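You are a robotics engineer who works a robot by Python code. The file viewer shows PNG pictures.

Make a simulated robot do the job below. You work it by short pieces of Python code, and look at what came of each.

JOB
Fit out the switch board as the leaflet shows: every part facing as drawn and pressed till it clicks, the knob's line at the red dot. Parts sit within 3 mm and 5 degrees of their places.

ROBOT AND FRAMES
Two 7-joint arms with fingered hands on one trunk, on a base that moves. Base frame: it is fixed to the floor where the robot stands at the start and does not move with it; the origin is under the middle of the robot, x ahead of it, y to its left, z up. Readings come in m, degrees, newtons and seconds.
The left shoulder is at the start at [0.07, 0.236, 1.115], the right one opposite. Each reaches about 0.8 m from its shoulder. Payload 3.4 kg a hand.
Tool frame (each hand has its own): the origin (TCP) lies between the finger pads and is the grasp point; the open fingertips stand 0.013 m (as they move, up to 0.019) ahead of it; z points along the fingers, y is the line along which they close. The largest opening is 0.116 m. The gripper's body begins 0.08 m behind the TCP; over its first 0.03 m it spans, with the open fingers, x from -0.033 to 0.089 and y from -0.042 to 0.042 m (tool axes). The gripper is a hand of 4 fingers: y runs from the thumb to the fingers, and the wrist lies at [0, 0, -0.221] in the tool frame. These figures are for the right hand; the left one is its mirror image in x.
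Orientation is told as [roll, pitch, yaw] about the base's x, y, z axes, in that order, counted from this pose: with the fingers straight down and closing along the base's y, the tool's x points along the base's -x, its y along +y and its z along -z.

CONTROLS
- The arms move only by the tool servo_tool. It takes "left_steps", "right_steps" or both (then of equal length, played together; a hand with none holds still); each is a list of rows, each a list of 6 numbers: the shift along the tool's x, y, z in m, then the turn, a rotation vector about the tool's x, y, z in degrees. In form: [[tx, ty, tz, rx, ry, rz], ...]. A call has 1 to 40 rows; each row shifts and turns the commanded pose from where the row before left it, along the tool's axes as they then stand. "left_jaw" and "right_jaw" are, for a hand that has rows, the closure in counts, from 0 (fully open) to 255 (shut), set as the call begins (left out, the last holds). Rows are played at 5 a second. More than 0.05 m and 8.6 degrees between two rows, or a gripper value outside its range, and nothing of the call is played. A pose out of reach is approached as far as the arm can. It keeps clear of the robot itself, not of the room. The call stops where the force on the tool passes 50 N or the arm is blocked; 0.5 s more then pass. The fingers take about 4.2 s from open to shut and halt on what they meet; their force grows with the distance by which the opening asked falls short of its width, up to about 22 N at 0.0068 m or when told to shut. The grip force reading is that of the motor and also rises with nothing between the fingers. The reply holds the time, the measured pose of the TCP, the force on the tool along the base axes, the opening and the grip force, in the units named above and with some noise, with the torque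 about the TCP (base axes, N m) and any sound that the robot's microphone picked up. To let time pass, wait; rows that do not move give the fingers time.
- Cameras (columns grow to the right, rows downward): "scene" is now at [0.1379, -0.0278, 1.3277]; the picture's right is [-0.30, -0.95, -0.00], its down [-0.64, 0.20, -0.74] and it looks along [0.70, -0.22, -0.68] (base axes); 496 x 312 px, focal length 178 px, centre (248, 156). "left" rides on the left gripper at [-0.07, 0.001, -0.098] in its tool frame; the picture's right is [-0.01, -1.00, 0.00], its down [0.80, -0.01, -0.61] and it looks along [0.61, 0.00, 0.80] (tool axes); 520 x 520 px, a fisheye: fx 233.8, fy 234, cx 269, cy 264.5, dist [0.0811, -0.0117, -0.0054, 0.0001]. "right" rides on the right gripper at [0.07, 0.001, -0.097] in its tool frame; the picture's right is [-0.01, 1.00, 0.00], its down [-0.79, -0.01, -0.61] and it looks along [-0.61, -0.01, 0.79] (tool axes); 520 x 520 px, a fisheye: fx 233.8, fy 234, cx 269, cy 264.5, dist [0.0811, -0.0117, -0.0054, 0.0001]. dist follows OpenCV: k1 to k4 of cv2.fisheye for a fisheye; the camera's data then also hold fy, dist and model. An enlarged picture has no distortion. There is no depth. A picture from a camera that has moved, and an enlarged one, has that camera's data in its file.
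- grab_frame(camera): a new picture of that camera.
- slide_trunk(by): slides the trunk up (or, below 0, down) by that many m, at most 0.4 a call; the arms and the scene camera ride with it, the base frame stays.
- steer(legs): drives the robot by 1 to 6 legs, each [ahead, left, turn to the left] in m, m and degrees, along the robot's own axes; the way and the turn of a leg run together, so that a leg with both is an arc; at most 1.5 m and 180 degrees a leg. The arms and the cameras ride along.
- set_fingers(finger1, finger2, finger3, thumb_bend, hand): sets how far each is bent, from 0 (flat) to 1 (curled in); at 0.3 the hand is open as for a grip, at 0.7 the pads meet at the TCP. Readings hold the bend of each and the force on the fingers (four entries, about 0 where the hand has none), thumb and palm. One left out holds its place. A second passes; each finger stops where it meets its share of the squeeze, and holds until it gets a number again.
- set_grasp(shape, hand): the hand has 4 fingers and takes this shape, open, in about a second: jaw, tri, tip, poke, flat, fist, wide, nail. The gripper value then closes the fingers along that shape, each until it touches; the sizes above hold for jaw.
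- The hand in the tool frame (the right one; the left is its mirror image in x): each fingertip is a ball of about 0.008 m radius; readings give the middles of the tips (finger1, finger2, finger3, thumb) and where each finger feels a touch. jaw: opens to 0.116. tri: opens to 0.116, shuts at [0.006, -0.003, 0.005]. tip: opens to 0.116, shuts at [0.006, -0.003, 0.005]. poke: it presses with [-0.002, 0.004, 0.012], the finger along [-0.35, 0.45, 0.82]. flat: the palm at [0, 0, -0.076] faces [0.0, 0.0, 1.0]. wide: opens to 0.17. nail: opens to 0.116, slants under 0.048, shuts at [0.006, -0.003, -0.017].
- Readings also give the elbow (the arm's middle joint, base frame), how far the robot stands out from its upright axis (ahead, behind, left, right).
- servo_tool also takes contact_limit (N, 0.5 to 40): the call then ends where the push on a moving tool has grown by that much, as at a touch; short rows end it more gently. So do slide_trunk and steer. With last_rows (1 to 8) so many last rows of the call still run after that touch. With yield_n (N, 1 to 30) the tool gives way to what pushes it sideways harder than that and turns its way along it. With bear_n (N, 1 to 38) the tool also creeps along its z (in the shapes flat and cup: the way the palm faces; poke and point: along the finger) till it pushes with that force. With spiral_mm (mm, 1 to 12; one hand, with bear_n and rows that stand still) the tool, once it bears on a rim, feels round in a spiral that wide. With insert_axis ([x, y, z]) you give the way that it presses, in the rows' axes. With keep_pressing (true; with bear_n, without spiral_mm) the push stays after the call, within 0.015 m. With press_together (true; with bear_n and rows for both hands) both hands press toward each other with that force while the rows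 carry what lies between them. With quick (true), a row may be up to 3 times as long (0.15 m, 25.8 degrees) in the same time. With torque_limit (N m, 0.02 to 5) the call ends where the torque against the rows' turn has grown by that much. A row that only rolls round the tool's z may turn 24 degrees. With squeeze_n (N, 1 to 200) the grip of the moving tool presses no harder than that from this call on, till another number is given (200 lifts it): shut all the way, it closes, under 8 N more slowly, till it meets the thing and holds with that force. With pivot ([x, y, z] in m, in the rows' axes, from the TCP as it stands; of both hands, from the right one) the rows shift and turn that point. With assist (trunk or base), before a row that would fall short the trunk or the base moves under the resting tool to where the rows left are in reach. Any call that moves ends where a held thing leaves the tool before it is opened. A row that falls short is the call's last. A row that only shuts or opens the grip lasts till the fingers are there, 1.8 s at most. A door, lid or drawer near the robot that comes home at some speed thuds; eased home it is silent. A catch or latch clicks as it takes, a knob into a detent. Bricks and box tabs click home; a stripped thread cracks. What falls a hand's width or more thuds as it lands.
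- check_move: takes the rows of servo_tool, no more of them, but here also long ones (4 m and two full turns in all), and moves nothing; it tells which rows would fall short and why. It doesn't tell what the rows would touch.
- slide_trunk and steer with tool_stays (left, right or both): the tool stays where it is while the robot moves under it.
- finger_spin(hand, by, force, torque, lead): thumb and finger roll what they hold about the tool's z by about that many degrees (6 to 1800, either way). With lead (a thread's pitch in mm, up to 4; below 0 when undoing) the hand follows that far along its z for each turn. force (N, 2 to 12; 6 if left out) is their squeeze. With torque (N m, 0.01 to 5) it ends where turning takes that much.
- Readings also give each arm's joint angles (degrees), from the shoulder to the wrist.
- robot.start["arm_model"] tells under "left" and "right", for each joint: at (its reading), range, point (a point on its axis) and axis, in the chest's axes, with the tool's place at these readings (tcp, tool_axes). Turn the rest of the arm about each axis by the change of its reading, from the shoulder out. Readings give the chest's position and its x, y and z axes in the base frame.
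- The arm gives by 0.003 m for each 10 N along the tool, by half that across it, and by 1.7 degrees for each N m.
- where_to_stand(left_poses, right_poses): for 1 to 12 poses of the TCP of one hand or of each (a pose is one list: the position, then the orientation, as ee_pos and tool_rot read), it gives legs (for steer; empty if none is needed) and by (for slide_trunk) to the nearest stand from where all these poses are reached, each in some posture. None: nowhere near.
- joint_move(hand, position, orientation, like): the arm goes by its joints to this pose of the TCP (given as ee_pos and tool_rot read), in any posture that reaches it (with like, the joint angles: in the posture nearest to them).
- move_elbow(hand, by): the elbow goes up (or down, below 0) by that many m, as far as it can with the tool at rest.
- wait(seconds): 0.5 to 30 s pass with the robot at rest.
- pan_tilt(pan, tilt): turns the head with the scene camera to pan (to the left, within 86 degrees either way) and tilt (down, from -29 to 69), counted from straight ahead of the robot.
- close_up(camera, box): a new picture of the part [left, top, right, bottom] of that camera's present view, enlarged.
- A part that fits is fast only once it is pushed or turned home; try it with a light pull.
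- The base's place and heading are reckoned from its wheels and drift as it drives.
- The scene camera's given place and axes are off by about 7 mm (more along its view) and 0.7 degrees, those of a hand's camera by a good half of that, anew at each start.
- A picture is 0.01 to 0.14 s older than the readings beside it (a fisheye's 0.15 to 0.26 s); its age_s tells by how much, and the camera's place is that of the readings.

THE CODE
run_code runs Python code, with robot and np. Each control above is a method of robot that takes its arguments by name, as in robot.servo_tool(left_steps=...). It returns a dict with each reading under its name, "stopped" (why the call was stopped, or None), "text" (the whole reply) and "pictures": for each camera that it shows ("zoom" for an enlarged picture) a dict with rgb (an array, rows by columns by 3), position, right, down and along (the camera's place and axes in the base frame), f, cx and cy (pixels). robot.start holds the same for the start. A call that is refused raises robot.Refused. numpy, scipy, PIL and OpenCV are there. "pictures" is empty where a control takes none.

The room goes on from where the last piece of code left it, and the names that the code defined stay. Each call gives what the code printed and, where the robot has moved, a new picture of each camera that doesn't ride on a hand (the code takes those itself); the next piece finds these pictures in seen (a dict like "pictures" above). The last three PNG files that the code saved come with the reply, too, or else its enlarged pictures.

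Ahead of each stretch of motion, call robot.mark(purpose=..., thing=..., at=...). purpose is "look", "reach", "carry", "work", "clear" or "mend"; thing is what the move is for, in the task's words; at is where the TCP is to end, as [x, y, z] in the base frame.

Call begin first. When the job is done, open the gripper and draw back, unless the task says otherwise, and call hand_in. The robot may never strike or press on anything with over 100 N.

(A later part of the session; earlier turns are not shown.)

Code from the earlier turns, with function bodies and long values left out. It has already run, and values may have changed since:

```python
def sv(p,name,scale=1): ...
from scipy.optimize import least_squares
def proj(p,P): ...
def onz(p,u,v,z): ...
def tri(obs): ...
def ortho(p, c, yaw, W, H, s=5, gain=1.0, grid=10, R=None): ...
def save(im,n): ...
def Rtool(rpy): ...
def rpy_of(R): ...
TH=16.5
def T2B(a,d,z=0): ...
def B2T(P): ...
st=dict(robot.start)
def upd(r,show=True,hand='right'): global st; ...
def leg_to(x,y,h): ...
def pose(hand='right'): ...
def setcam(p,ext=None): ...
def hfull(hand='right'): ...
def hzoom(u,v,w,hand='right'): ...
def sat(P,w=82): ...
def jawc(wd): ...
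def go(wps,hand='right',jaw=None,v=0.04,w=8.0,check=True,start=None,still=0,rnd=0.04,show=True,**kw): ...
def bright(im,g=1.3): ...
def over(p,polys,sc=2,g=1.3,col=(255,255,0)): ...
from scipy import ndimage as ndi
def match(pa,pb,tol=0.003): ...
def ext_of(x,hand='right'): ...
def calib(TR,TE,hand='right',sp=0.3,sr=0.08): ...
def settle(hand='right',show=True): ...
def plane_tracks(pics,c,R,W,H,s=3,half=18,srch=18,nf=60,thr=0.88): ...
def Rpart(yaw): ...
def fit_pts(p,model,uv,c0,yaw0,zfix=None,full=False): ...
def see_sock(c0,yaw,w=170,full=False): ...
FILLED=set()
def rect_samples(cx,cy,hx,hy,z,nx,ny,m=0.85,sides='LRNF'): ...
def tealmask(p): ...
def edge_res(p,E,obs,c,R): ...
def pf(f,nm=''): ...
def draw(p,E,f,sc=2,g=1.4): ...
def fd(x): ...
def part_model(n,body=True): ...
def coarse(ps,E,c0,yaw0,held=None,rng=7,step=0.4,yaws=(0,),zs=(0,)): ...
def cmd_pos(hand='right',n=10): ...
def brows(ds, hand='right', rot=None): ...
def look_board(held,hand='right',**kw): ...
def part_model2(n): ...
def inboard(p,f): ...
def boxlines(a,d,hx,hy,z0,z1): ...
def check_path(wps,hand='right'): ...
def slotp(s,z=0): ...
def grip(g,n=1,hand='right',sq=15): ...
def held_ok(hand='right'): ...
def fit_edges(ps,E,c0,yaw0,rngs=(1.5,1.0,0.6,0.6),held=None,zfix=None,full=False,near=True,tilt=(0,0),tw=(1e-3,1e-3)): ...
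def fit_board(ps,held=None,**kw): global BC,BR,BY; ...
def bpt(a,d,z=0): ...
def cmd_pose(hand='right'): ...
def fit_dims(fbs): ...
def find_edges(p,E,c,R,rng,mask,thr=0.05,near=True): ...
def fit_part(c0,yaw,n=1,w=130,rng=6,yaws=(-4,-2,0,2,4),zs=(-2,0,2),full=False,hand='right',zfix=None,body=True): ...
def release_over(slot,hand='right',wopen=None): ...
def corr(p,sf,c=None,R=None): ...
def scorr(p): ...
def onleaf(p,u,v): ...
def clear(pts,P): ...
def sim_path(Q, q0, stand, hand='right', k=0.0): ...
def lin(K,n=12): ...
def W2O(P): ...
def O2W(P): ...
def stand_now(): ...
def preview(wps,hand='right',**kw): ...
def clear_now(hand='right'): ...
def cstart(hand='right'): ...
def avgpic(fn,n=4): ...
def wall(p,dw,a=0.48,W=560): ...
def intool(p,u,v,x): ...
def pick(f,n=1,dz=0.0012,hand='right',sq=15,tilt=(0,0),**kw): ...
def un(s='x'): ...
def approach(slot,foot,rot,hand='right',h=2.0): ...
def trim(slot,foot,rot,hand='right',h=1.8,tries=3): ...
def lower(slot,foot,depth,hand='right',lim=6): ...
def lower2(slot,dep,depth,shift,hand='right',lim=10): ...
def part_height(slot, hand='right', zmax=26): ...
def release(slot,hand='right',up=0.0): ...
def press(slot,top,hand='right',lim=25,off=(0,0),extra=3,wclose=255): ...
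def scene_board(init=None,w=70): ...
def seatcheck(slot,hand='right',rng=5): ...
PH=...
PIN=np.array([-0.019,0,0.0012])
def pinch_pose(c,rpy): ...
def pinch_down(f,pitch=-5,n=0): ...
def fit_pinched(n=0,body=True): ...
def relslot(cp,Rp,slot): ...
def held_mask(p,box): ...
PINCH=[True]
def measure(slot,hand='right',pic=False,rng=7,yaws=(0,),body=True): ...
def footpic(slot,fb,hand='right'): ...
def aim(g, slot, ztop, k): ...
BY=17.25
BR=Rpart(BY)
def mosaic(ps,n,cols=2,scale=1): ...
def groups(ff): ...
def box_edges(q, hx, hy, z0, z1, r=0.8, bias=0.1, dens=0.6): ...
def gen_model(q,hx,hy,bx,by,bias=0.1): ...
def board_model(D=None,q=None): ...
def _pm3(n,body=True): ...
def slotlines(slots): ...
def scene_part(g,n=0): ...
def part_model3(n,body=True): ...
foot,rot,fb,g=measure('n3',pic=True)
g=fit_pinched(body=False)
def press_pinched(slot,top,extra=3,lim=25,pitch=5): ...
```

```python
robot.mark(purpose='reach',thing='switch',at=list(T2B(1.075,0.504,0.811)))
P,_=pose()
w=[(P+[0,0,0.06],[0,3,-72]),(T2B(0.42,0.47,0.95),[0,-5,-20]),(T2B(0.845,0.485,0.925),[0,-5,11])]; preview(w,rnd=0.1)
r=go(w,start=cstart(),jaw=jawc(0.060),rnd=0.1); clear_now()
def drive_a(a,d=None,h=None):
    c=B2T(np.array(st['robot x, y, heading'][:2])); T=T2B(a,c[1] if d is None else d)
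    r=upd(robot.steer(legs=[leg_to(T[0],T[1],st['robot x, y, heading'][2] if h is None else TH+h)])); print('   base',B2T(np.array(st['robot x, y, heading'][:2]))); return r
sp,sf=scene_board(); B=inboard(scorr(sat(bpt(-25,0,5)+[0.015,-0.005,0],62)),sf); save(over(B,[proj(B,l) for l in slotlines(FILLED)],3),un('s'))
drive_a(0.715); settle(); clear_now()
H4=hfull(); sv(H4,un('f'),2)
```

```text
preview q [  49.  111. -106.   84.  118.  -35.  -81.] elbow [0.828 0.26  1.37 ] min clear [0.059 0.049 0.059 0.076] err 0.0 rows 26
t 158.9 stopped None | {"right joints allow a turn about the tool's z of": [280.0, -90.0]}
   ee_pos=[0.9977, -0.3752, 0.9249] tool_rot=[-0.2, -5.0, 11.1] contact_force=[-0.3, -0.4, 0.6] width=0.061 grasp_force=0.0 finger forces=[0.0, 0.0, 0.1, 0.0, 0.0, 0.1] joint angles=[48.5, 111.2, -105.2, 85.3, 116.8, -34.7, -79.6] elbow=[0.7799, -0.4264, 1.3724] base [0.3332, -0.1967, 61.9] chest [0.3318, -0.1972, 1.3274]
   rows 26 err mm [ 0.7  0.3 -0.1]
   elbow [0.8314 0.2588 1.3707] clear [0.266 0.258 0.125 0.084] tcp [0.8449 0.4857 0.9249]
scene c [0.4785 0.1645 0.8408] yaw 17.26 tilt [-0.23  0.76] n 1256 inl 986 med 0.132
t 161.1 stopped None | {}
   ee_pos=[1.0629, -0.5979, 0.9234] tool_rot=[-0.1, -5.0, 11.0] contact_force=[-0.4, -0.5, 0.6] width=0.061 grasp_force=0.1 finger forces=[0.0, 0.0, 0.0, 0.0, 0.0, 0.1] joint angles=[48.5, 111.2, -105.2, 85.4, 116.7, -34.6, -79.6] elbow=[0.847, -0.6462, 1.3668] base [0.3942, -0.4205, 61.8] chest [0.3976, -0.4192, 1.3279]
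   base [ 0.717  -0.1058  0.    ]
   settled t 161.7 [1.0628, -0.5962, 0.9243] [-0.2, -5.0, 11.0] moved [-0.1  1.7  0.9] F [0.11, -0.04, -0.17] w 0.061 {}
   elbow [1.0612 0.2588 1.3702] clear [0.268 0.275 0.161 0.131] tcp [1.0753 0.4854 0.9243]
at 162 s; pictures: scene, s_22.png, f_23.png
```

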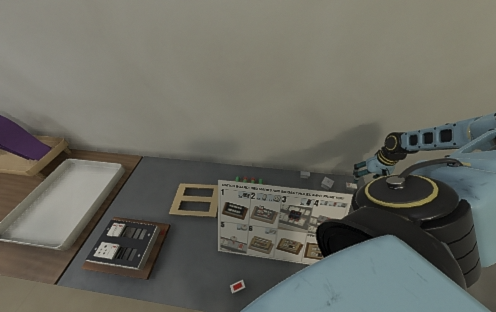

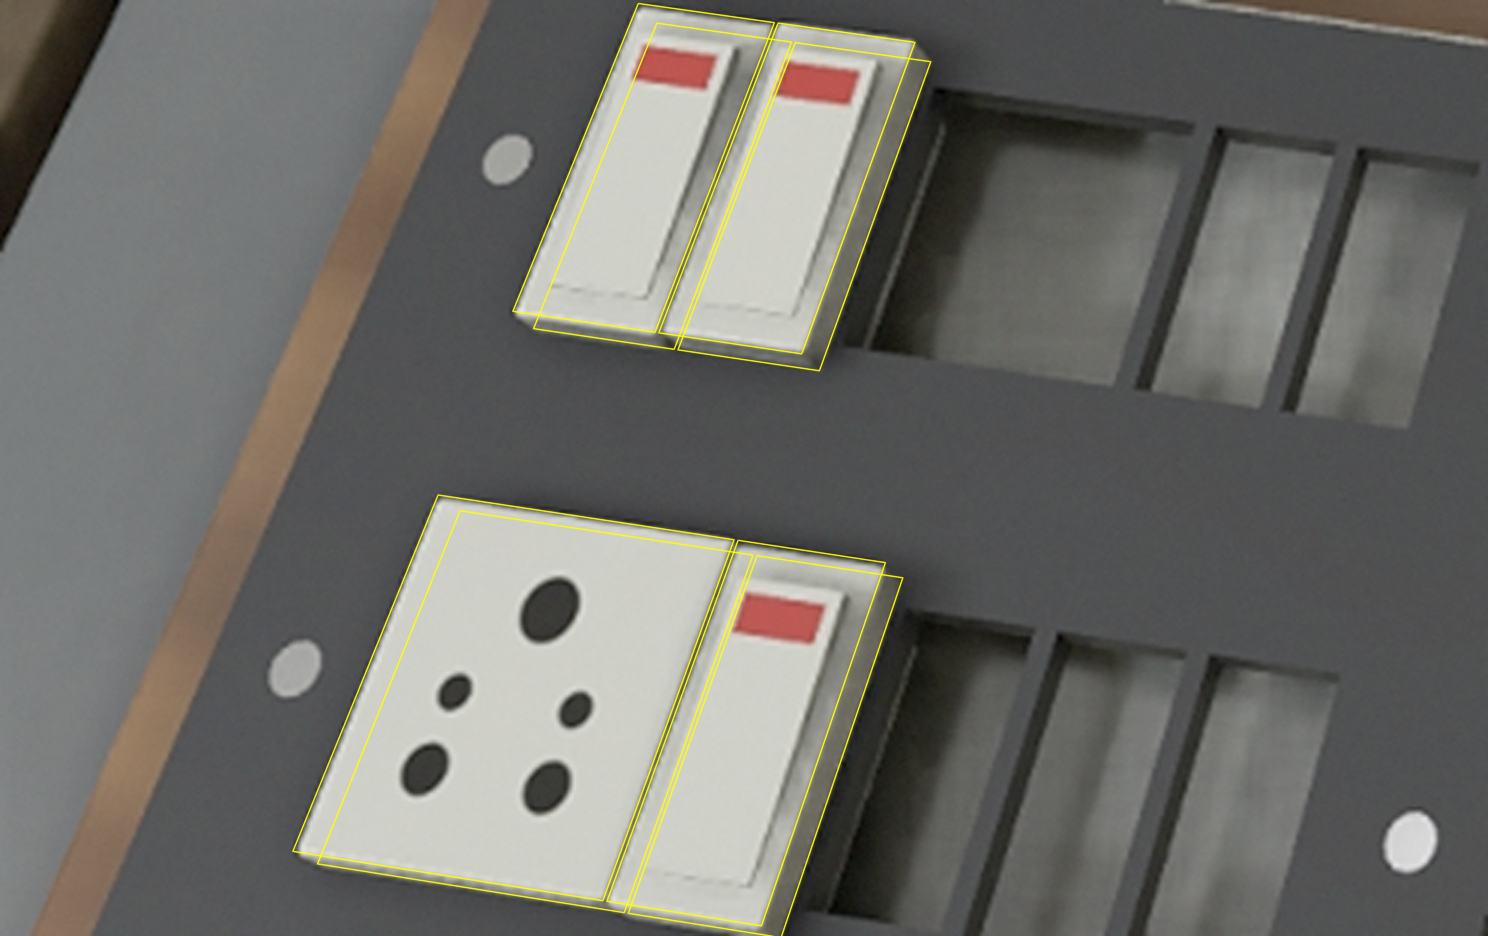

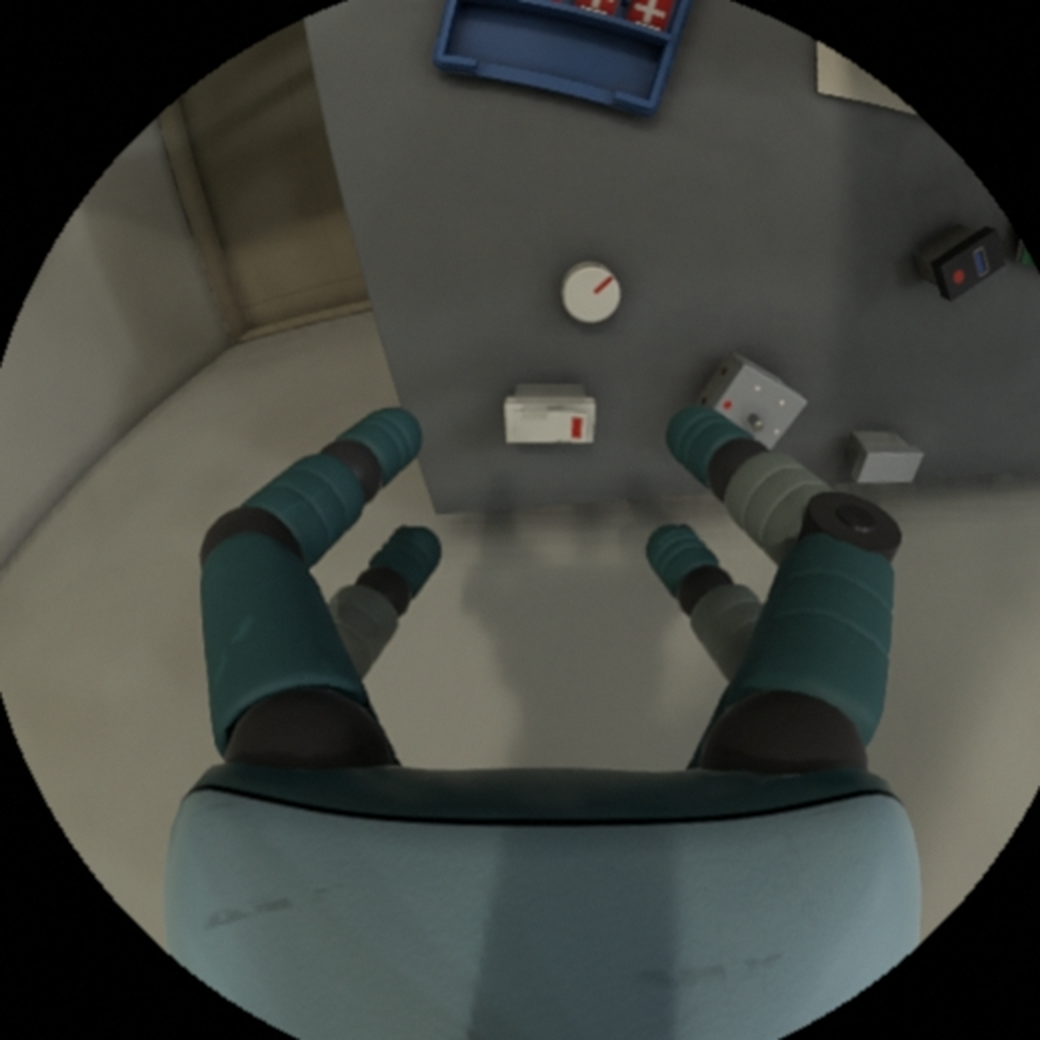

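```python
PH2={'knob':hzoom(296,147,60),'dim':hzoom(377,203,80),'blank':hzoom(442,230,60),'usb':hzoom(480,132,50)}
def redblob(p,u,v,r):
    im=p['rgb'].astype(float); x0,y0=int(u-r),int(v-r); w=im[y0:int(v+r),x0:int(u+r)]; a=np.clip(((w[...,0]-w[...,1])/(w.mean(2)+5)-0.3)/0.3,0,1); cy,cx=ndi.center_of_mass(a); return np.array([cx+x0+0.5,cy+y0+0.5])
Pk,e=tri([(PH['knob'],*redblob(PH['knob'],280,263,60)),(PH2['knob'],*redblob(PH2['knob'],280,260,200))]); print('knob mark',B2T(Pk),e)
Pd,e=tri([(PH['dim'],*redblob(PH['dim'],191,278,30)),(PH2['dim'],*redblob(PH2['dim'],260,260,200))]); print('dim dot',B2T(Pd),e)
c0=onz(H4,550/2,423/2,0.8105); f=fit_part(c0,11,0,w=90,yaws=(-2,0,2),zs=(-3,0,3)); print(B2T(f['c']))
print([B2T(onz(H4,u/2,v/2,0)) for u,v in ((245,328),(368,302))],[B2T(onz(H4,u/2,v/2,0.7815)) for u,v in ((436,513),(700,495))])
mosaic([draw(f['p'],f['E'],f,1,1.2),ortho(PH2['knob'],Pk,TH,52,52,s=10,gain=1.4),ortho(PH['knob'],Pk,TH,52,52,s=10,gain=1.4)],un('k'),3)
```

```text
knob mark [1.0453 0.4607 0.7949] [0.0, 0.0]
dim dot [0.9854 0.5197 0.8101] [0.0003, 0.0003]
part c [ 1.1016 -0.5855  0.8084] yaw 10.56 tilt [0. 0.] n 128 inl 128 med 0.044
   in tool [-29.89   3.49 118.91]
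[1.0761 0.5256 0.8084]
[array([1.8019, 0.61  , 0.    ]), array([1.4736, 0.6185, 0.    ])] [array([1.1592, 0.5992, 0.7815]), array([0.9834, 0.6006, 0.7815])]
at 162 s; pictures: k_24.png
```

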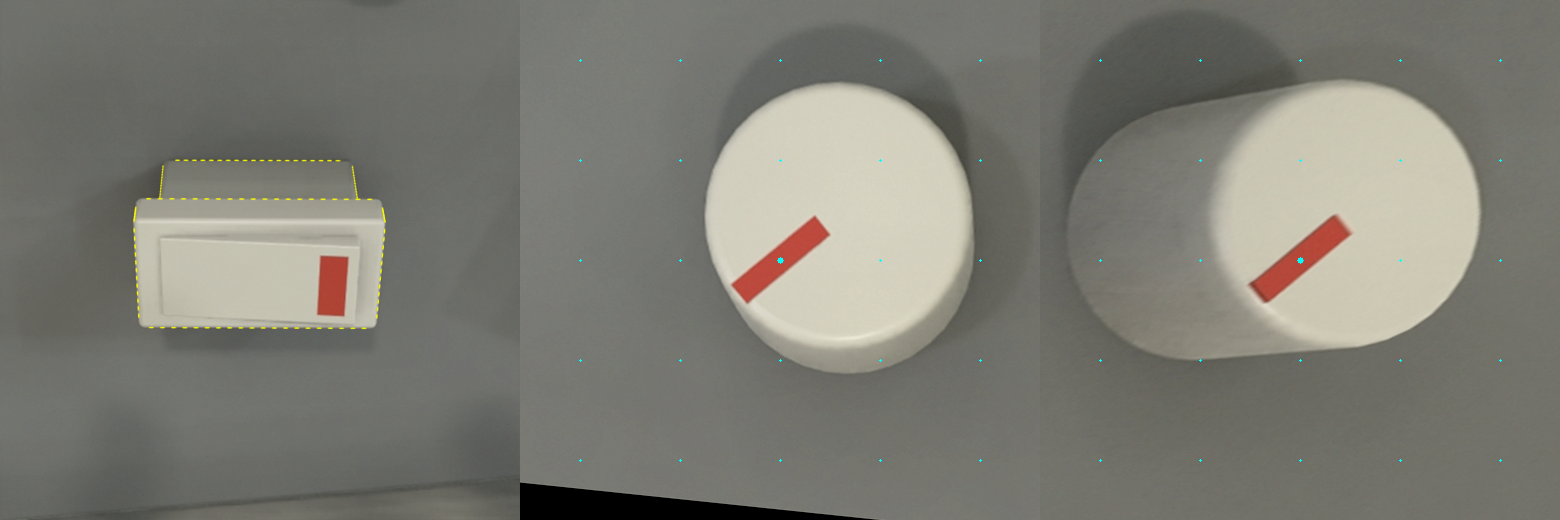

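```python
def pinch_pick(f,pitch=-5):
    rp=[0,pitch,f['yaw']]; Tp=pinch_pose([*f['c'][:2],0.8095],rp)
    w=[(Tp+[0,0,0.055],rp),(Tp+[0,0,0.024],rp)]; preview(w)
    go(w); settle(); clear_now()
    f=fit_part([*f['c'][:2],0.8095],f['yaw'],0,w=140,yaws=(-1,0,1),zs=(-3,-1.5,0,1.5,3))
    if f['inl']<90: print('part not found'); save(draw(f['p'],f['E'],f,1.5,1.2),un('p')); f['ok']=False; return f
    g=pinch_down(f,pitch)
    if g['ok']:
        upd(robot.set_fingers(hand='right',finger2=0.7,finger3=0.7)); print(st['right_bend'],st['right_fingertips']); PINCH[0]=True
        g=fit_pinched(); g['ok']=min(st['right_finger forces'][1:3])>2.5
    save(draw(g['p'],g['E'],g,1.5,1.2),un('p')); return g
def pinch_down(f,pitch=-5,n=0):
    rp=[0,pitch,f['yaw']]; r=go([(pinch_pose(f['c'],rp),rp)],v=0.015,jaw=jawc(0.055),squeeze_n=200); settle()
    g=fit_part(f['c'],f['yaw'],n,w=150,rng=4,yaws=(-1,0,1),zs=(-3,-2,-1,0,1,2,3)); o=g['intool']-PIN*1000
    if g['inl']>80 and np.abs(o).max()<7 and not (abs(o[0])<1.5 and abs(o[1])<1.5 and -1.6<o[2]<0.8):
        upd(robot.servo_tool(right_steps=[[*map(float,o/1000),0,0,0]]),False); settle()
        g=fit_part(g['c'],g['yaw'],n,w=150,rng=4,yaws=(-1,0,1),zs=(-3,-2,-1,0,1,2,3)); o=g['intool']-PIN*1000
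    g['ok']=g['inl']>80 and np.abs(o).max()<1.8 and o[2]<1.1; return g
PIN=np.array([-0.019,0,0.0007])
g=pinch_pick(f,-4); print(g['ok'])
```

```text
preview q [  51.   89. -123.   62.  146.  -29.  -98.] elbow [1.0146 0.3162 1.2965] min clear [0.195 0.185 0.121 0.132] err 0.0 rows 5
t 163.2 stopped None | {"right joints allow a turn about the tool's z of": [270.0, -70.0]}
   ee_pos=[1.0844, -0.5906, 0.8344] tool_rot=[0.0, -3.8, 10.4] contact_force=[-0.3, -0.6, 0.2] width=0.061 grasp_force=0.1 finger forces=[0.1, 0.0, 0.1, 0.0, 0.0, 0.0] joint angles=[50.5, 89.3, -122.1, 62.1, 145.1, -28.8, -97.9] elbow=[0.8834, -0.5897, 1.3001] base [0.3942, -0.4205, 61.8] chest [0.3974, -0.4169, 1.3269]
   rows 5 err mm [ 1.5 -1.6  1.5]
   settled t 163.7 [1.0844, -0.5907, 0.8343] [-0.1, -4.0, 10.5] moved [ 0.  -0.1 -0.1] F [0.24, 0.27, 0.56] w 0.061 {}
   elbow [1.0158 0.3154 1.2982] clear [0.197 0.187 0.123 0.134] tcp [1.0762 0.5076 0.8343]
part c [ 1.1024 -0.5864  0.8096] yaw 10.51 tilt [0. 0.] n 128 inl 127 med 0.047
   in tool [-16.68   0.96  25.92]
t 164.9 stopped None | {"right joints allow a turn about the tool's z of": [280.0, -70.0]}
   ee_pos=[1.0829, -0.5899, 0.8087] tool_rot=[0.0, -3.8, 10.6] contact_force=[0.7, -0.1, 0.1] width=0.055 grasp_force=0.0 finger forces=[0.0, 0.0, 0.0, 0.1, 0.1, 0.1] joint angles=[44.3, 82.7, -122.4, 55.6, 158.4, -27.5, -106.0] elbow=[0.8873, -0.57, 1.2735] base [0.3942, -0.4205, 61.8] chest [0.3975, -0.4168, 1.3269]
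   rows 4 err mm [-0.8  0.  -0.3]
   settled t 165.4 [1.083, -0.5898, 0.8085] [-0.1, -3.9, 10.5] moved [ 0.1  0.1 -0.2] F [0.22, 0.11, 0.18] w 0.055 {}
part c [ 1.1017 -0.5863  0.81  ] yaw 10.62 tilt [0. 0.] n 127 inl 122 med 0.055
   in tool [-19.09   0.    -0.17]
t 166.4 stopped None | {'left_mean force': [-0.07, 0.03, -0.28], 'right_mean force': [-0.16, 0.29, 1.06], 'right_touch': [None, [-0.0191, 0.0225, 0.0082], [-0.0193, -0.0227, 0.0083], None]}
   ee_pos=[1.0812, -0.5901, 0.8099] tool_rot=[-0.1, -4.1, 10.5] contact_force=[-0.2, 0.5, 2.7] width=0.0564 grasp_force=4.0 finger forces=[0.0, 4.1, 3.9, 0.0, 0.0, 0.1] joint angles=[44.4, 82.9, -122.5, 55.8, 158.1, -27.4, -105.8] elbow=[0.8894, -0.5722, 1.2711] base [0.3942, -0.4205, 61.8] chest [0.3969, -0.4176, 1.327]
[0.51, 0.55, 0.55, 0.5] [[0.0187, 0.0356, 0.0038], [-0.0189, 0.0297, 0.0085], [-0.0199, -0.0291, 0.0081], [0.0193, -0.0363, 0.0039]]
part c [ 1.1    -0.5867  0.8105] yaw 10.77 tilt [0.38 0.2 ] n 94 inl 89 med 0.044
   in tool [-19.07  -0.02   0.82]
True
at 166 s; pictures: scene, p_25.png
```

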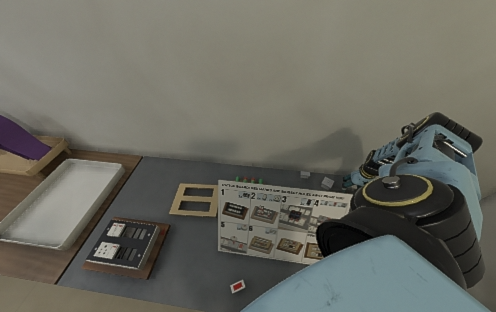

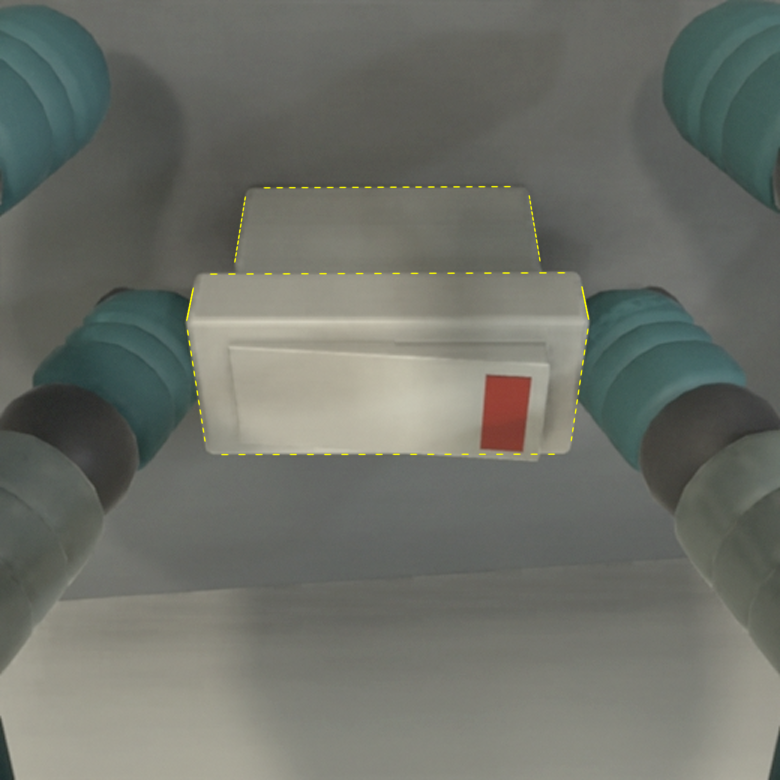

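```python
robot.mark(purpose='carry',thing='switch',at=list(slotp('n6',22)+BR@[-0.019,0,0]))
P,_=pose(); e=st['right_tool_rot']
r=go([(P+[0,0,0.05],e),(T2B(1.0,0.49,0.93),[0,-4,5])],v=0.03,rnd=0.03); settle()
g=fit_pinched(); print(st['right_finger forces']); assert min(st['right_finger forces'][1:3])>2.5 and g['inl']>50
gt=(pose()[1].T@(g['c']-pose()[0]),pose()[1].T@g['R'])
drive_a(0.535,-0.09); settle()
def aim_t(gt,slot,ztop,k):
    R=Rpart(BY+k)@gt[1].T; return slotp(slot,ztop)-R@gt[0],rpy_of(R)
sp,sf=scene_board(); BC=np.array([0.478,0.1675,0.839])+np.r_[(sf['c']-[0.4785,0.1645,0])[:2],0]; BY=17.3+(sf['yaw']-17.22); BR=Rpart(BY); print(BC,BY)
T,e=aim_t(gt,'n6',45,-90); print(T,e)
w=[(T2B(0.42,0.47,0.95),[0,-4,-25]),(T+[0,0,0.05],e),(T,e)]; preview(w,rnd=0.08,v=0.035)
r=go(w,start=cstart(),rnd=0.08,v=0.035); settle(); clear_now()
foot,rot,fb,g=measure('n6',pic=True,yaws=(-0.5,0,0.5),rng=9)
```

```text
t 168.5 stopped None | {'right_touch': [None, [-0.0196, 0.0221, 0.0088], [-0.019, -0.0233, 0.0079], None], "right joints allow a turn about the tool's z of": [230.0, -120.0]}
   ee_pos=[1.0469, -0.5228, 0.9301] tool_rot=[0.1, -4.0, 5.3] contact_force=[-0.3, 0.0, 0.0] width=0.0562 grasp_force=4.0 finger forces=[0.0, 3.9, 3.9, 0.1, 0.1, 0.0] joint angles=[43.7, 108.9, -94.1, 94.1, 102.3, -38.4, -53.4] elbow=[0.8526, -0.6363, 1.3727] base [0.3942, -0.4205, 61.8] chest [0.3966, -0.4174, 1.3289]
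   rows 8 err mm [ 1.1 -0.1  0.1]
   settled t 169.0 [1.0467, -0.5228, 0.9302] [0.0, -3.8, 5.4] moved [-0.2  0.   0.1] F [-0.06, 0.05, -0.67] w 0.0562 {}
part c [ 1.0661 -0.5212  0.9287] yaw 5.70 tilt [ 0.22 -0.33] n 94 inl 88 med 0.037
   in tool [-19.31  -0.26   2.77]
[0.0, 3.8, 4.0, 0.1, 0.0, 0.1]
t 171.3 stopped None | {'right_touch': [None, [-0.0192, 0.0218, 0.0093], [-0.0185, -0.0228, 0.0076], None]}
   ee_pos=[1.0109, -0.3419, 0.9292] tool_rot=[0.1, -3.8, 5.4] contact_force=[-0.3, -0.2, -0.5] width=0.0562 grasp_force=4.6 finger forces=[0.0, 3.9, 3.9, 0.1, 0.0, 0.0] joint angles=[43.7, 108.9, -94.1, 94.1, 102.4, -38.5, -53.5] elbow=[0.8173, -0.4535, 1.3712] base [0.3604, -0.2388, 61.8] chest [0.3613, -0.2393, 1.3289]
   base [ 0.5332 -0.0866  0.    ]
   settled t 171.9 [1.0107, -0.3414, 0.9295] [0.1, -3.8, 5.4] moved [-0.2  0.5  0.3] F [0.08, -0.09, -0.08] w 0.0562 {}
scene c [0.4795 0.165  0.8405] yaw 17.31 tilt [-0.17  0.54] n 1216 inl 962 med 0.146
[0.479  0.1679 0.839 ] 17.38722554461919
[0.4572 0.1218 0.8856] [  0.3311  -3.5832 -72.9338]
   preview q [ 47.  -4. -82.  72.  47. -89. 119.] elbow [0.4742 0.2366 1.1472] min clear [0.056 0.046 0.056 0.081] err 0.0 rows 27
t 178.5 stopped None | {'right_touch': [None, [-0.0186, 0.0223, 0.0092], [-0.0197, -0.0231, 0.008], None], "right joints allow a turn about the tool's z of": [60.0, -300.0]}
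   ee_pos=[0.457, 0.1237, 0.8861] tool_rot=[0.2, -3.3, -72.6] contact_force=[-0.4, 0.3, -0.3] width=0.0562 grasp_force=3.6 finger forces=[0.1, 3.9, 3.9, 0.1, 0.1, 0.1] joint angles=[46.8, -3.3, -81.7, 72.8, 47.2, -89.3, 118.7] elbow=[0.6584, -0.093, 1.1438] base [0.3604, -0.2388, 61.8] chest [0.3578, -0.2345, 1.329]
   rows 27 err mm [-0.2  1.9  0.5]
   settled t 179.0 [0.4572, 0.1236, 0.886] [0.2, -3.4, -72.7] moved [ 0.2 -0.1 -0.1] F [0.23, 0.15, -0.09] w 0.0562 {}
   elbow [0.4721 0.2373 1.1469] clear [0.078 0.068 0.078 0.274] tcp [0.2132 0.1091 0.886 ]
board c [0.4792 0.1685 0.8405] yaw 17.33 tilt [ 0.43 -0.1 ] n 280 inl 271 med 0.046
part c [0.4625 0.1056 0.8851] yaw -72.60 tilt [-0.28 -0.41] n 92 inl 86 med 0.037
   in tool [-18.66  -0.27   1.97]
   part top [-1.87  0.72 44.85] foot [-2.06  0.29 15.86] rot [-0.85  0.38  0.07]
at 179 s; pictures: scene, m_26.png
```

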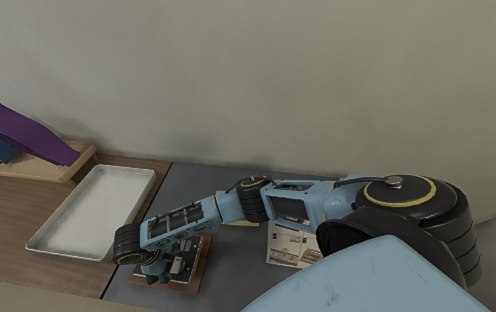

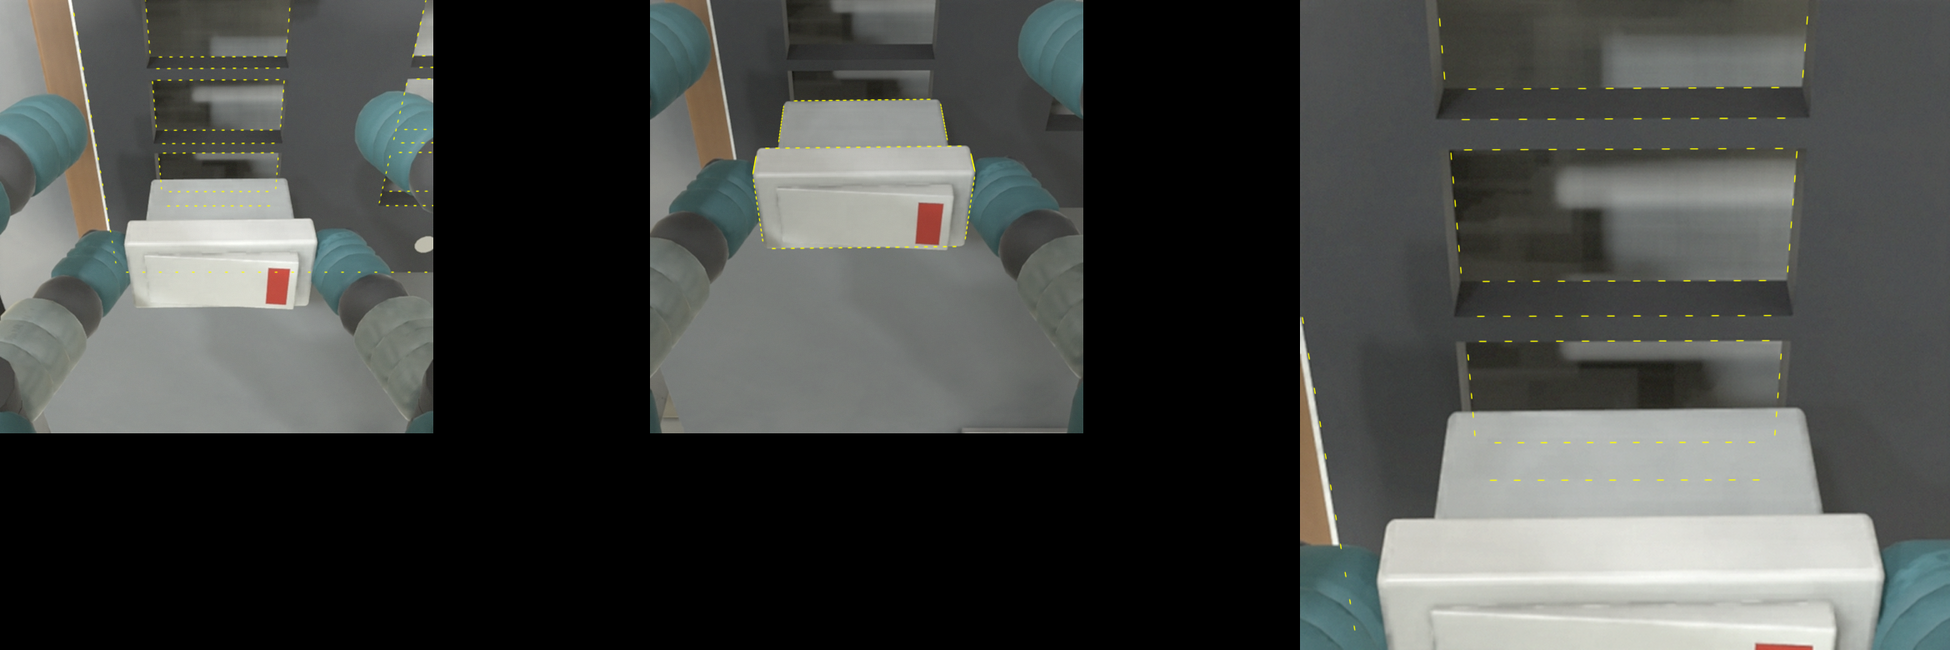

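```python
def scene_depth(g,n=0,pic=False):
    sp,sf=scene_board(); Sg=corr(scorr(avgpic(lambda:sat(g['c']+[0.015,-0.005,-0.01],50),2)),sf,BC,BR)
    dims={0:(22.5,11.1,18.5,9.5),1:(11.1,22.5,9.5,18.5),2:(22.5,22.5,20.9,18.5)}[n]; E=gen_model(g['R'].T@(Sg['position']-g['c'])*1000,*dims)
    u=g['c']-setcam(g['p'])['position']; u/=np.linalg.norm(u); x=np.zeros(2)
    for rng in (1.5,1.0):
        ob=find_edges(Sg,E,g['c']+u*x[0]/1000,g['R'],rng,tealmask(Sg))
        x=least_squares(lambda x:np.r_[edge_res(Sg,E,ob,g['c']+u*x[0]/1000,g['R'])-x[1],x*[0.05,1]],x,loss='cauchy',f_scale=0.3).x
    print('   scene: depth shift',x.round(2),'n',len(ob),'-> board',(BR.T@u*x[0]).round(2))
    if pic: save(draw(Sg,E,dict(c=g['c']+u*x[0]/1000,R=g['R']),2,1.3),un('m'))
    return BR.T@u*x[0]
BIAS=np.zeros(3); _rs=relslot
def relslot(cp,Rp,slot): return _rs(cp+BR@BIAS/1000,Rp,slot)
scene_depth(g); BIAS[:]=[0.4,0,-0.55]
foot,rot=relslot(g['c'],g['R'],'n6')
foot,rot,fb,g=approach('n6',foot,rot,h=2.5); b=scene_depth(g,pic=True); BIAS[:]=(BIAS+b)/2; foot,rot=relslot(g['c'],g['R'],'n6')
foot,rot,ok=trim('n6',foot,rot)
if ok: dep=lower('n6',foot,10,lim=5); print(BR.T@st['right_mean force'],st['right_finger forces'])
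```

```text
scene c [0.4796 0.1646 0.8418] yaw 17.07 tilt [0.35 0.8 ] n 668 inl 417 med 0.174
   scene: depth shift [-0.28  0.09] n 93 -> board [-0.2  -0.    0.21]
   part top [-1.47  0.72 44.3 ] foot [-1.66  0.29 15.31] rot [-0.85  0.38  0.07]
   settled t 180.5 [0.4576, 0.1212, 0.8732] [0.7, -4.0, -73.2] moved [-0.1  0.1 -0.1] F [-0.12, -0.34, 0.0] w 0.0562 {}
board c [0.4789 0.1686 0.8403] yaw 17.37 tilt [ 0.35 -0.13] n 265 inl 251 med 0.051
part c [0.4628 0.1031 0.8725] yaw -73.13 tilt [0.11 0.01] n 92 inl 86 med 0.041
   in tool [-18.77  -0.26   2.04]
   part top [ 1.18  0.34 31.76] foot [1.17 0.17 2.76] rot [-0.33  0.02 -0.5 ]
scene c [0.479  0.1631 0.8445] yaw 17.47 tilt [-0.19  0.29] n 474 inl 297 med 0.194
   scene: depth shift [0.08 0.07] n 98 -> board [ 0.06  0.   -0.06]
   part top [ 1.    0.34 32.  ] foot [0.99 0.17 3.  ] rot [-0.33  0.02 -0.5 ]
   settled t 181.8 [0.4559, 0.1204, 0.8715] [0.7, -3.9, -72.7] moved [-0.2 -0.2 -0.2] F [0.18, 0.27, -0.13] w 0.0562 {}
board c [0.478  0.1676 0.8398] yaw 17.37 tilt [0.34 0.04] n 250 inl 238 med 0.048
part c [0.4613 0.1023 0.8708] yaw -72.57 tilt [0.04 0.07] n 92 inl 87 med 0.044
   in tool [-18.74  -0.27   2.  ]
   part top [ 0.46 -0.31 30.9 ] foot [ 0.5  -0.44  1.9 ] rot [-0.27 -0.08  0.06]
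   settled t 182.8 [0.4566, 0.1207, 0.871] [0.7, -3.9, -72.7] moved [ 0.  -0.4 -0.8] F [-0.18, 0.23, -0.38] w 0.0562 {}
board c [0.4778 0.1671 0.839 ] yaw 17.39 tilt [0.35 0.06] n 264 inl 245 med 0.051
part c [0.462  0.1027 0.8703] yaw -72.64 tilt [0.07 0.06] n 92 inl 88 med 0.038
   in tool [-18.71  -0.28   1.97]
   part top [-0.1   0.87 31.31] foot [-0.04  0.72  2.31] rot [-0.29 -0.13 -0.03]
   settled t 183.7 [0.4567, 0.1213, 0.8714] [0.7, -3.9, -72.7] moved [-0.2 -0.1 -0.2] F [0.28, -0.31, -0.08] w 0.0562 {}
board c [0.4789 0.1676 0.84  ] yaw 17.39 tilt [0.36 0.03] n 265 inl 245 med 0.052
part c [0.4621 0.1033 0.8707] yaw -72.63 tilt [0.03 0.05] n 91 inl 86 med 0.032
   in tool [-18.7   -0.27   1.97]
   part top [-0.4  -0.09 30.67] foot [-0.37 -0.25  1.67] rot [-0.31 -0.06 -0.02]
t 185.5 stopped None | {'right_touch': [None, [-0.0193, 0.022, 0.0084], [-0.019, -0.0229, 0.0078], None], "right joints allow a turn about the tool's z of": [60.0, -300.0]}
   ee_pos=[0.4572, 0.1204, 0.8616] tool_rot=[0.7, -4.0, -72.7] contact_force=[-1.0, -1.2, 5.0] width=0.0562 grasp_force=4.3 finger forces=[0.0, 4.2, 4.3, 0.0, 0.0, 0.0] joint angles=[45.2, -4.9, -82.8, 68.0, 45.8, -86.6, 117.2] elbow=[0.6475, -0.0916, 1.1411] base [0.3605, -0.2388, 61.8] chest [0.3574, -0.2351, 1.3297]
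   settled t 186.0 [0.4572, 0.1204, 0.8614] [0.7, -4.3, -72.7] moved [ 0.   0.  -0.2] F [-0.21, 0.3, 4.82] w 0.0562 {}
board c [0.4787 0.1676 0.8399] yaw 17.37 tilt [ 0.32 -0.21] n 258 inl 234 med 0.056
   depth 8.46
[-0.331  -0.0839  4.8218] [0.1, 4.2, 4.3, 0.1, 0.1, 0.0]
at 186 s; pictures: scene, m_27.png, l_28.png
```

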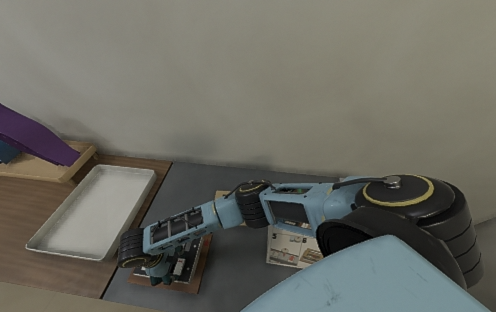

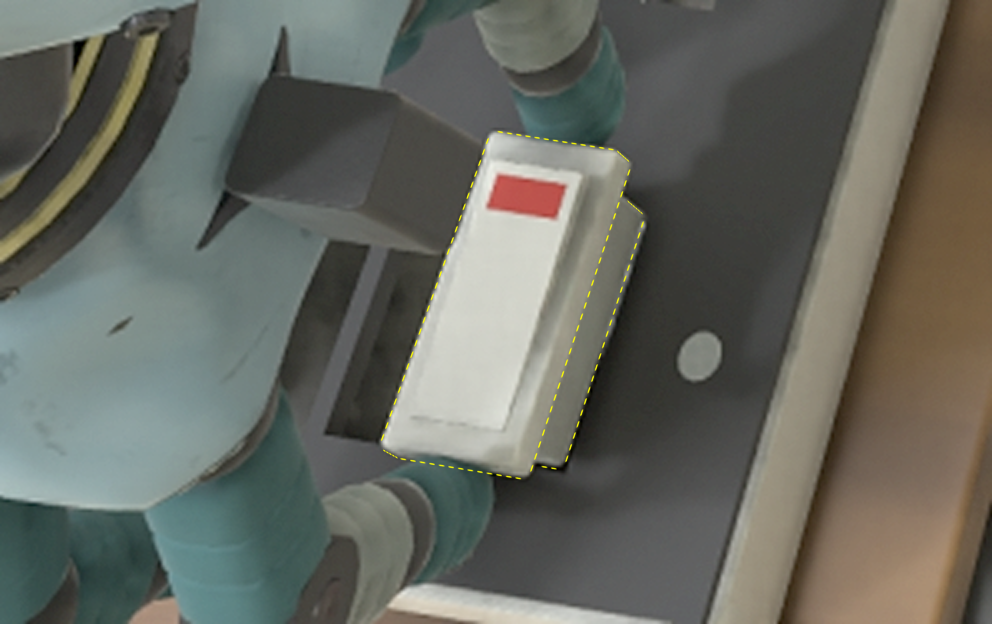

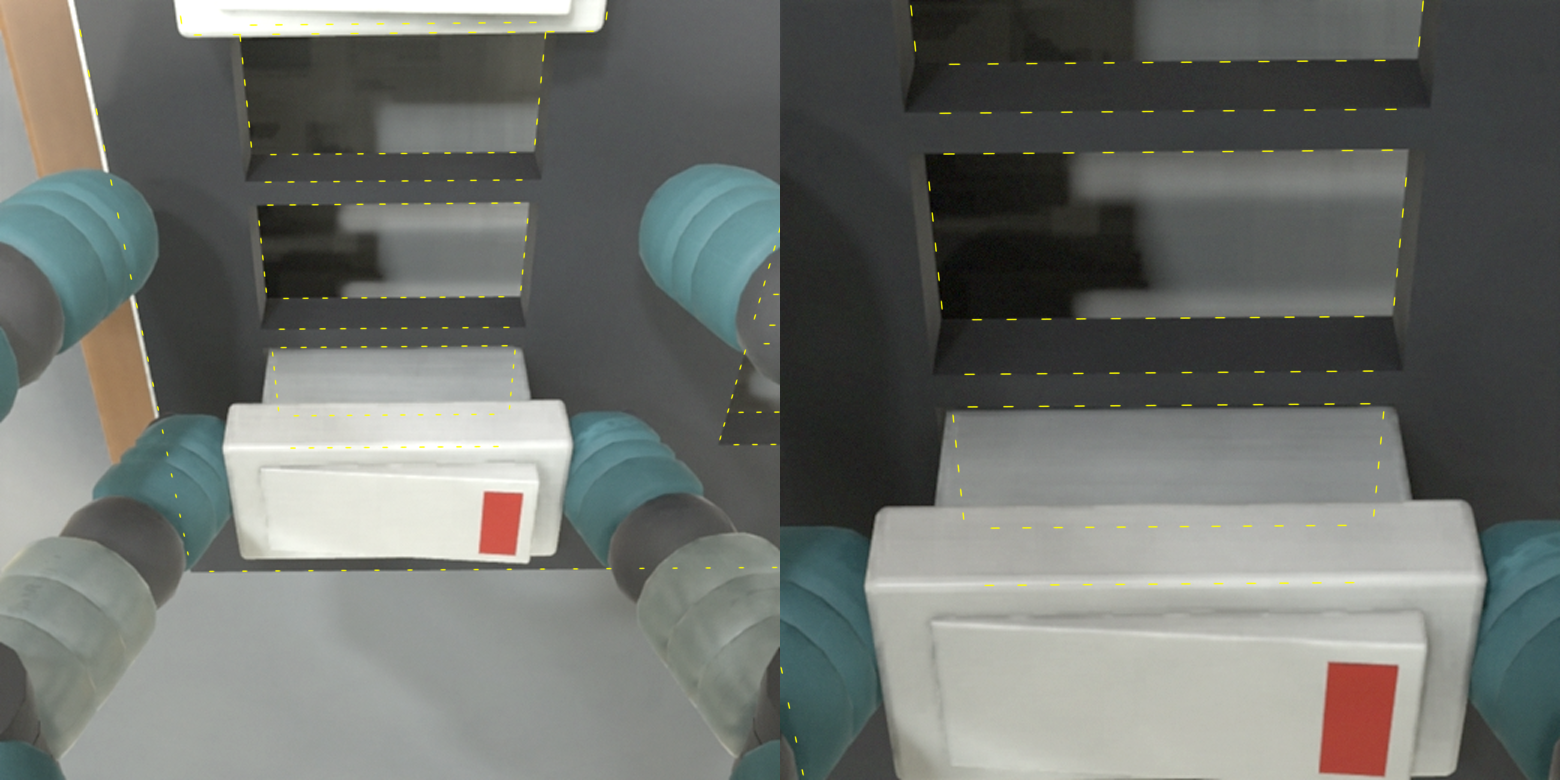

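```python
BIAS[:]=0
robot.mark(purpose='work',thing='switch',at=list(slotp('n6',25)+BR@[-0.019,0,0]))
r=press_pinched('n6',21,pitch=-1,lim=22)
FILLED.add('n6'); seatcheck('n6')
```

```text
t 186.9 stopped None | {'left_mean force': [-0.28, 0.23, -0.32], 'right_mean force': [0.14, -0.2, 2.49], "right joints allow a turn about the tool's z of": [60.0, -300.0]}
   ee_pos=[0.4578, 0.1213, 0.8586] tool_rot=[0.6, -4.1, -72.8] contact_force=[0.4, -1.6, 0.3] width=0.0627 grasp_force=0.0 finger forces=[0.0, 0.0, 0.0, 0.0, 0.0, 0.0] joint angles=[45.0, -4.8, -83.0, 67.9, 45.7, -86.3, 117.2] elbow=[0.643, -0.0934, 1.1393] base [0.3605, -0.2388, 61.8] chest [0.3575, -0.2349, 1.3295]
board c [0.4795 0.1674 0.8397] yaw 17.31 tilt [0.44 0.05] n 269 inl 250 med 0.058
   tips at [ 0.2657 -2.3656 28.0747]
t 194.5 stopped stopped in row 14 (right hand): the force on the tool changed by as much as was asked; the commanded pose now lies on the row's line, as far along as the tool got | {"right joints allow a turn about the tool's z of": [60.0, -300.0], 'heard': 'snap', 'stopped in row 14 (right hand)': "the force on the tool changed by as much as was asked; the commanded pose now lies on the row's line, as far along as the tool got"}
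   ee_pos=[0.4552, 0.1212, 0.8625] tool_rot=[0.6, -0.9, -72.7] contact_force=[-1.2, 0.9, 2.1] width=0.0015 grasp_force=3.0 finger forces=[0.0, 0.0, 0.1, 0.0, 0.1, 0.0] joint angles=[43.9, -2.5, -82.3, 72.6, 43.3, -85.2, 118.6] elbow=[0.6567, -0.1015, 1.1347] base [0.3604, -0.2389, 61.8] chest [0.3573, -0.2348, 1.3292]
   settled t 195.1 [0.4553, 0.121, 0.8626] [0.4, -0.7, -72.7] moved [ 0.1 -0.2  0.1] F [-0.69, 0.89, 2.64] w 0.0015 {}
board c [0.4793 0.1673 0.8393] yaw 17.39 tilt [0.29 0.15] n 227 inl 181 med 0.075
scene c [0.4795 0.1664 0.8355] yaw 17.65 tilt [0.42 0.17] n 386 inl 178 med 0.274
at 195 s; pictures: scene, s_29.png
```

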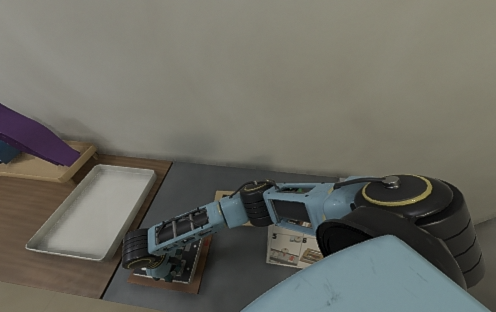

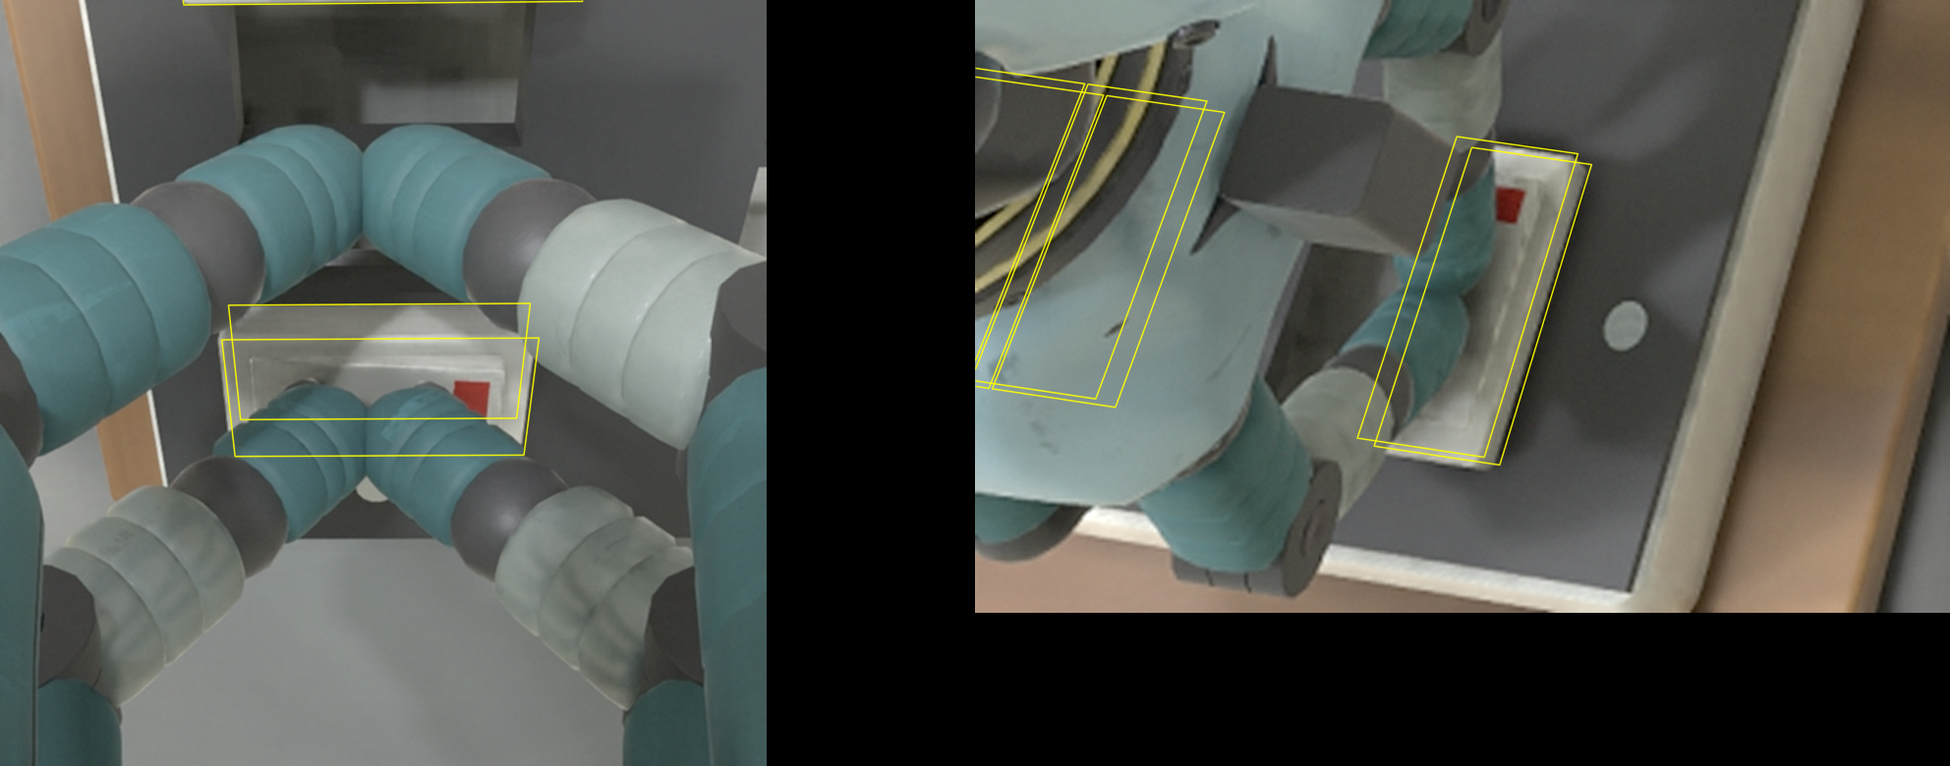

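```python
U1=T2B(0.851,0.438,0.81)
robot.mark(purpose='reach',thing='USB module',at=list(U1))
P,_=pose()
w=[(P+[0,0,0.06],[0,0,-72]),(T2B(0.42,0.48,0.95),[0,0,-55]),(T2B(0.851,0.475,0.90),[0,0,-39.5]),(U1+[0,0,0.034],[0,0,-39.5])]; preview(w,rnd=0.08)
r=go(w,start=cstart(),jaw=jawc(0.036),rnd=0.08); settle(); clear_now()
sp,sf=scene_board(); B=inboard(scorr(sat(bpt(0,0,5)+[0.015,-0.005,0],70)),sf); save(over(B,[proj(B,l) for l in slotlines(FILLED)],3),un('s'))
f=fit_part(U1,-39.5,zs=(-4,-2,0,2)); print(edge_res(f['ps'][0],f['E'],f['obs'][0],f['c'],f['R'])[::4].round(2))
mosaic([draw(f['p'],f['E'],f,1.2,1.5),bright(hfull()['rgb']),ortho(f['p'],f['c'],f['yaw'],50,52,s=12,gain=1.5)],un('f'),3)
```

```text
preview q [  29.  100. -101.   87.  121.  -21.  -24.] elbow [0.8489 0.3116 1.3428] min clear [0.045 0.035 0.045 0.02 ] err 0.0 rows 26
t 201.5 stopped None | {"right joints allow a turn about the tool's z of": [220.0, -150.0]}
   ee_pos=[0.953, -0.3941, 0.8452] tool_rot=[-0.4, -0.1, -39.6] contact_force=[0.1, 0.1, 0.0] width=0.036 grasp_force=0.1 finger forces=[0.0, 0.0, 0.0, 0.0, 0.0, 0.1] joint angles=[26.7, 100.1, -99.0, 89.1, 118.4, -20.9, -20.4] elbow=[0.8377, -0.4307, 1.3396] base [0.3605, -0.2388, 61.8] chest [0.3602, -0.2379, 1.3291]
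   rows 26 err mm [-0.7  0.5  1.2]
   settled t 202.0 [0.9531, -0.3939, 0.8452] [-0.3, -0.1, -39.7] moved [0.1 0.2 0. ] F [-0.49, 0.18, -0.15] w 0.036 {}
   elbow [0.8521 0.3137 1.3457] clear [0.236 0.227 0.066 0.02 ] tcp [0.8502 0.4376 0.8452]
scene c [0.4795 0.165  0.8406] yaw 17.24 tilt [-0.07  0.27] n 1119 inl 799 med 0.168
part c [ 0.9547 -0.3938  0.8101] yaw -37.58 tilt [0. 0.] n 100 inl 100 med 0.063
   in tool [-1.06  1.3  35.11]
[-0.14 -0.11 -0.11 -0.08 -0.07  0.01 -0.09 -0.07 -0.09 -0.1   0.06  0.07  0.04  0.02  0.    0.01 -0.   -0.01  0.01 -0.01  0.12  0.15  0.1  -0.01
 -0.09]
at 202 s; pictures: scene, s_30.png, f_31.png
```

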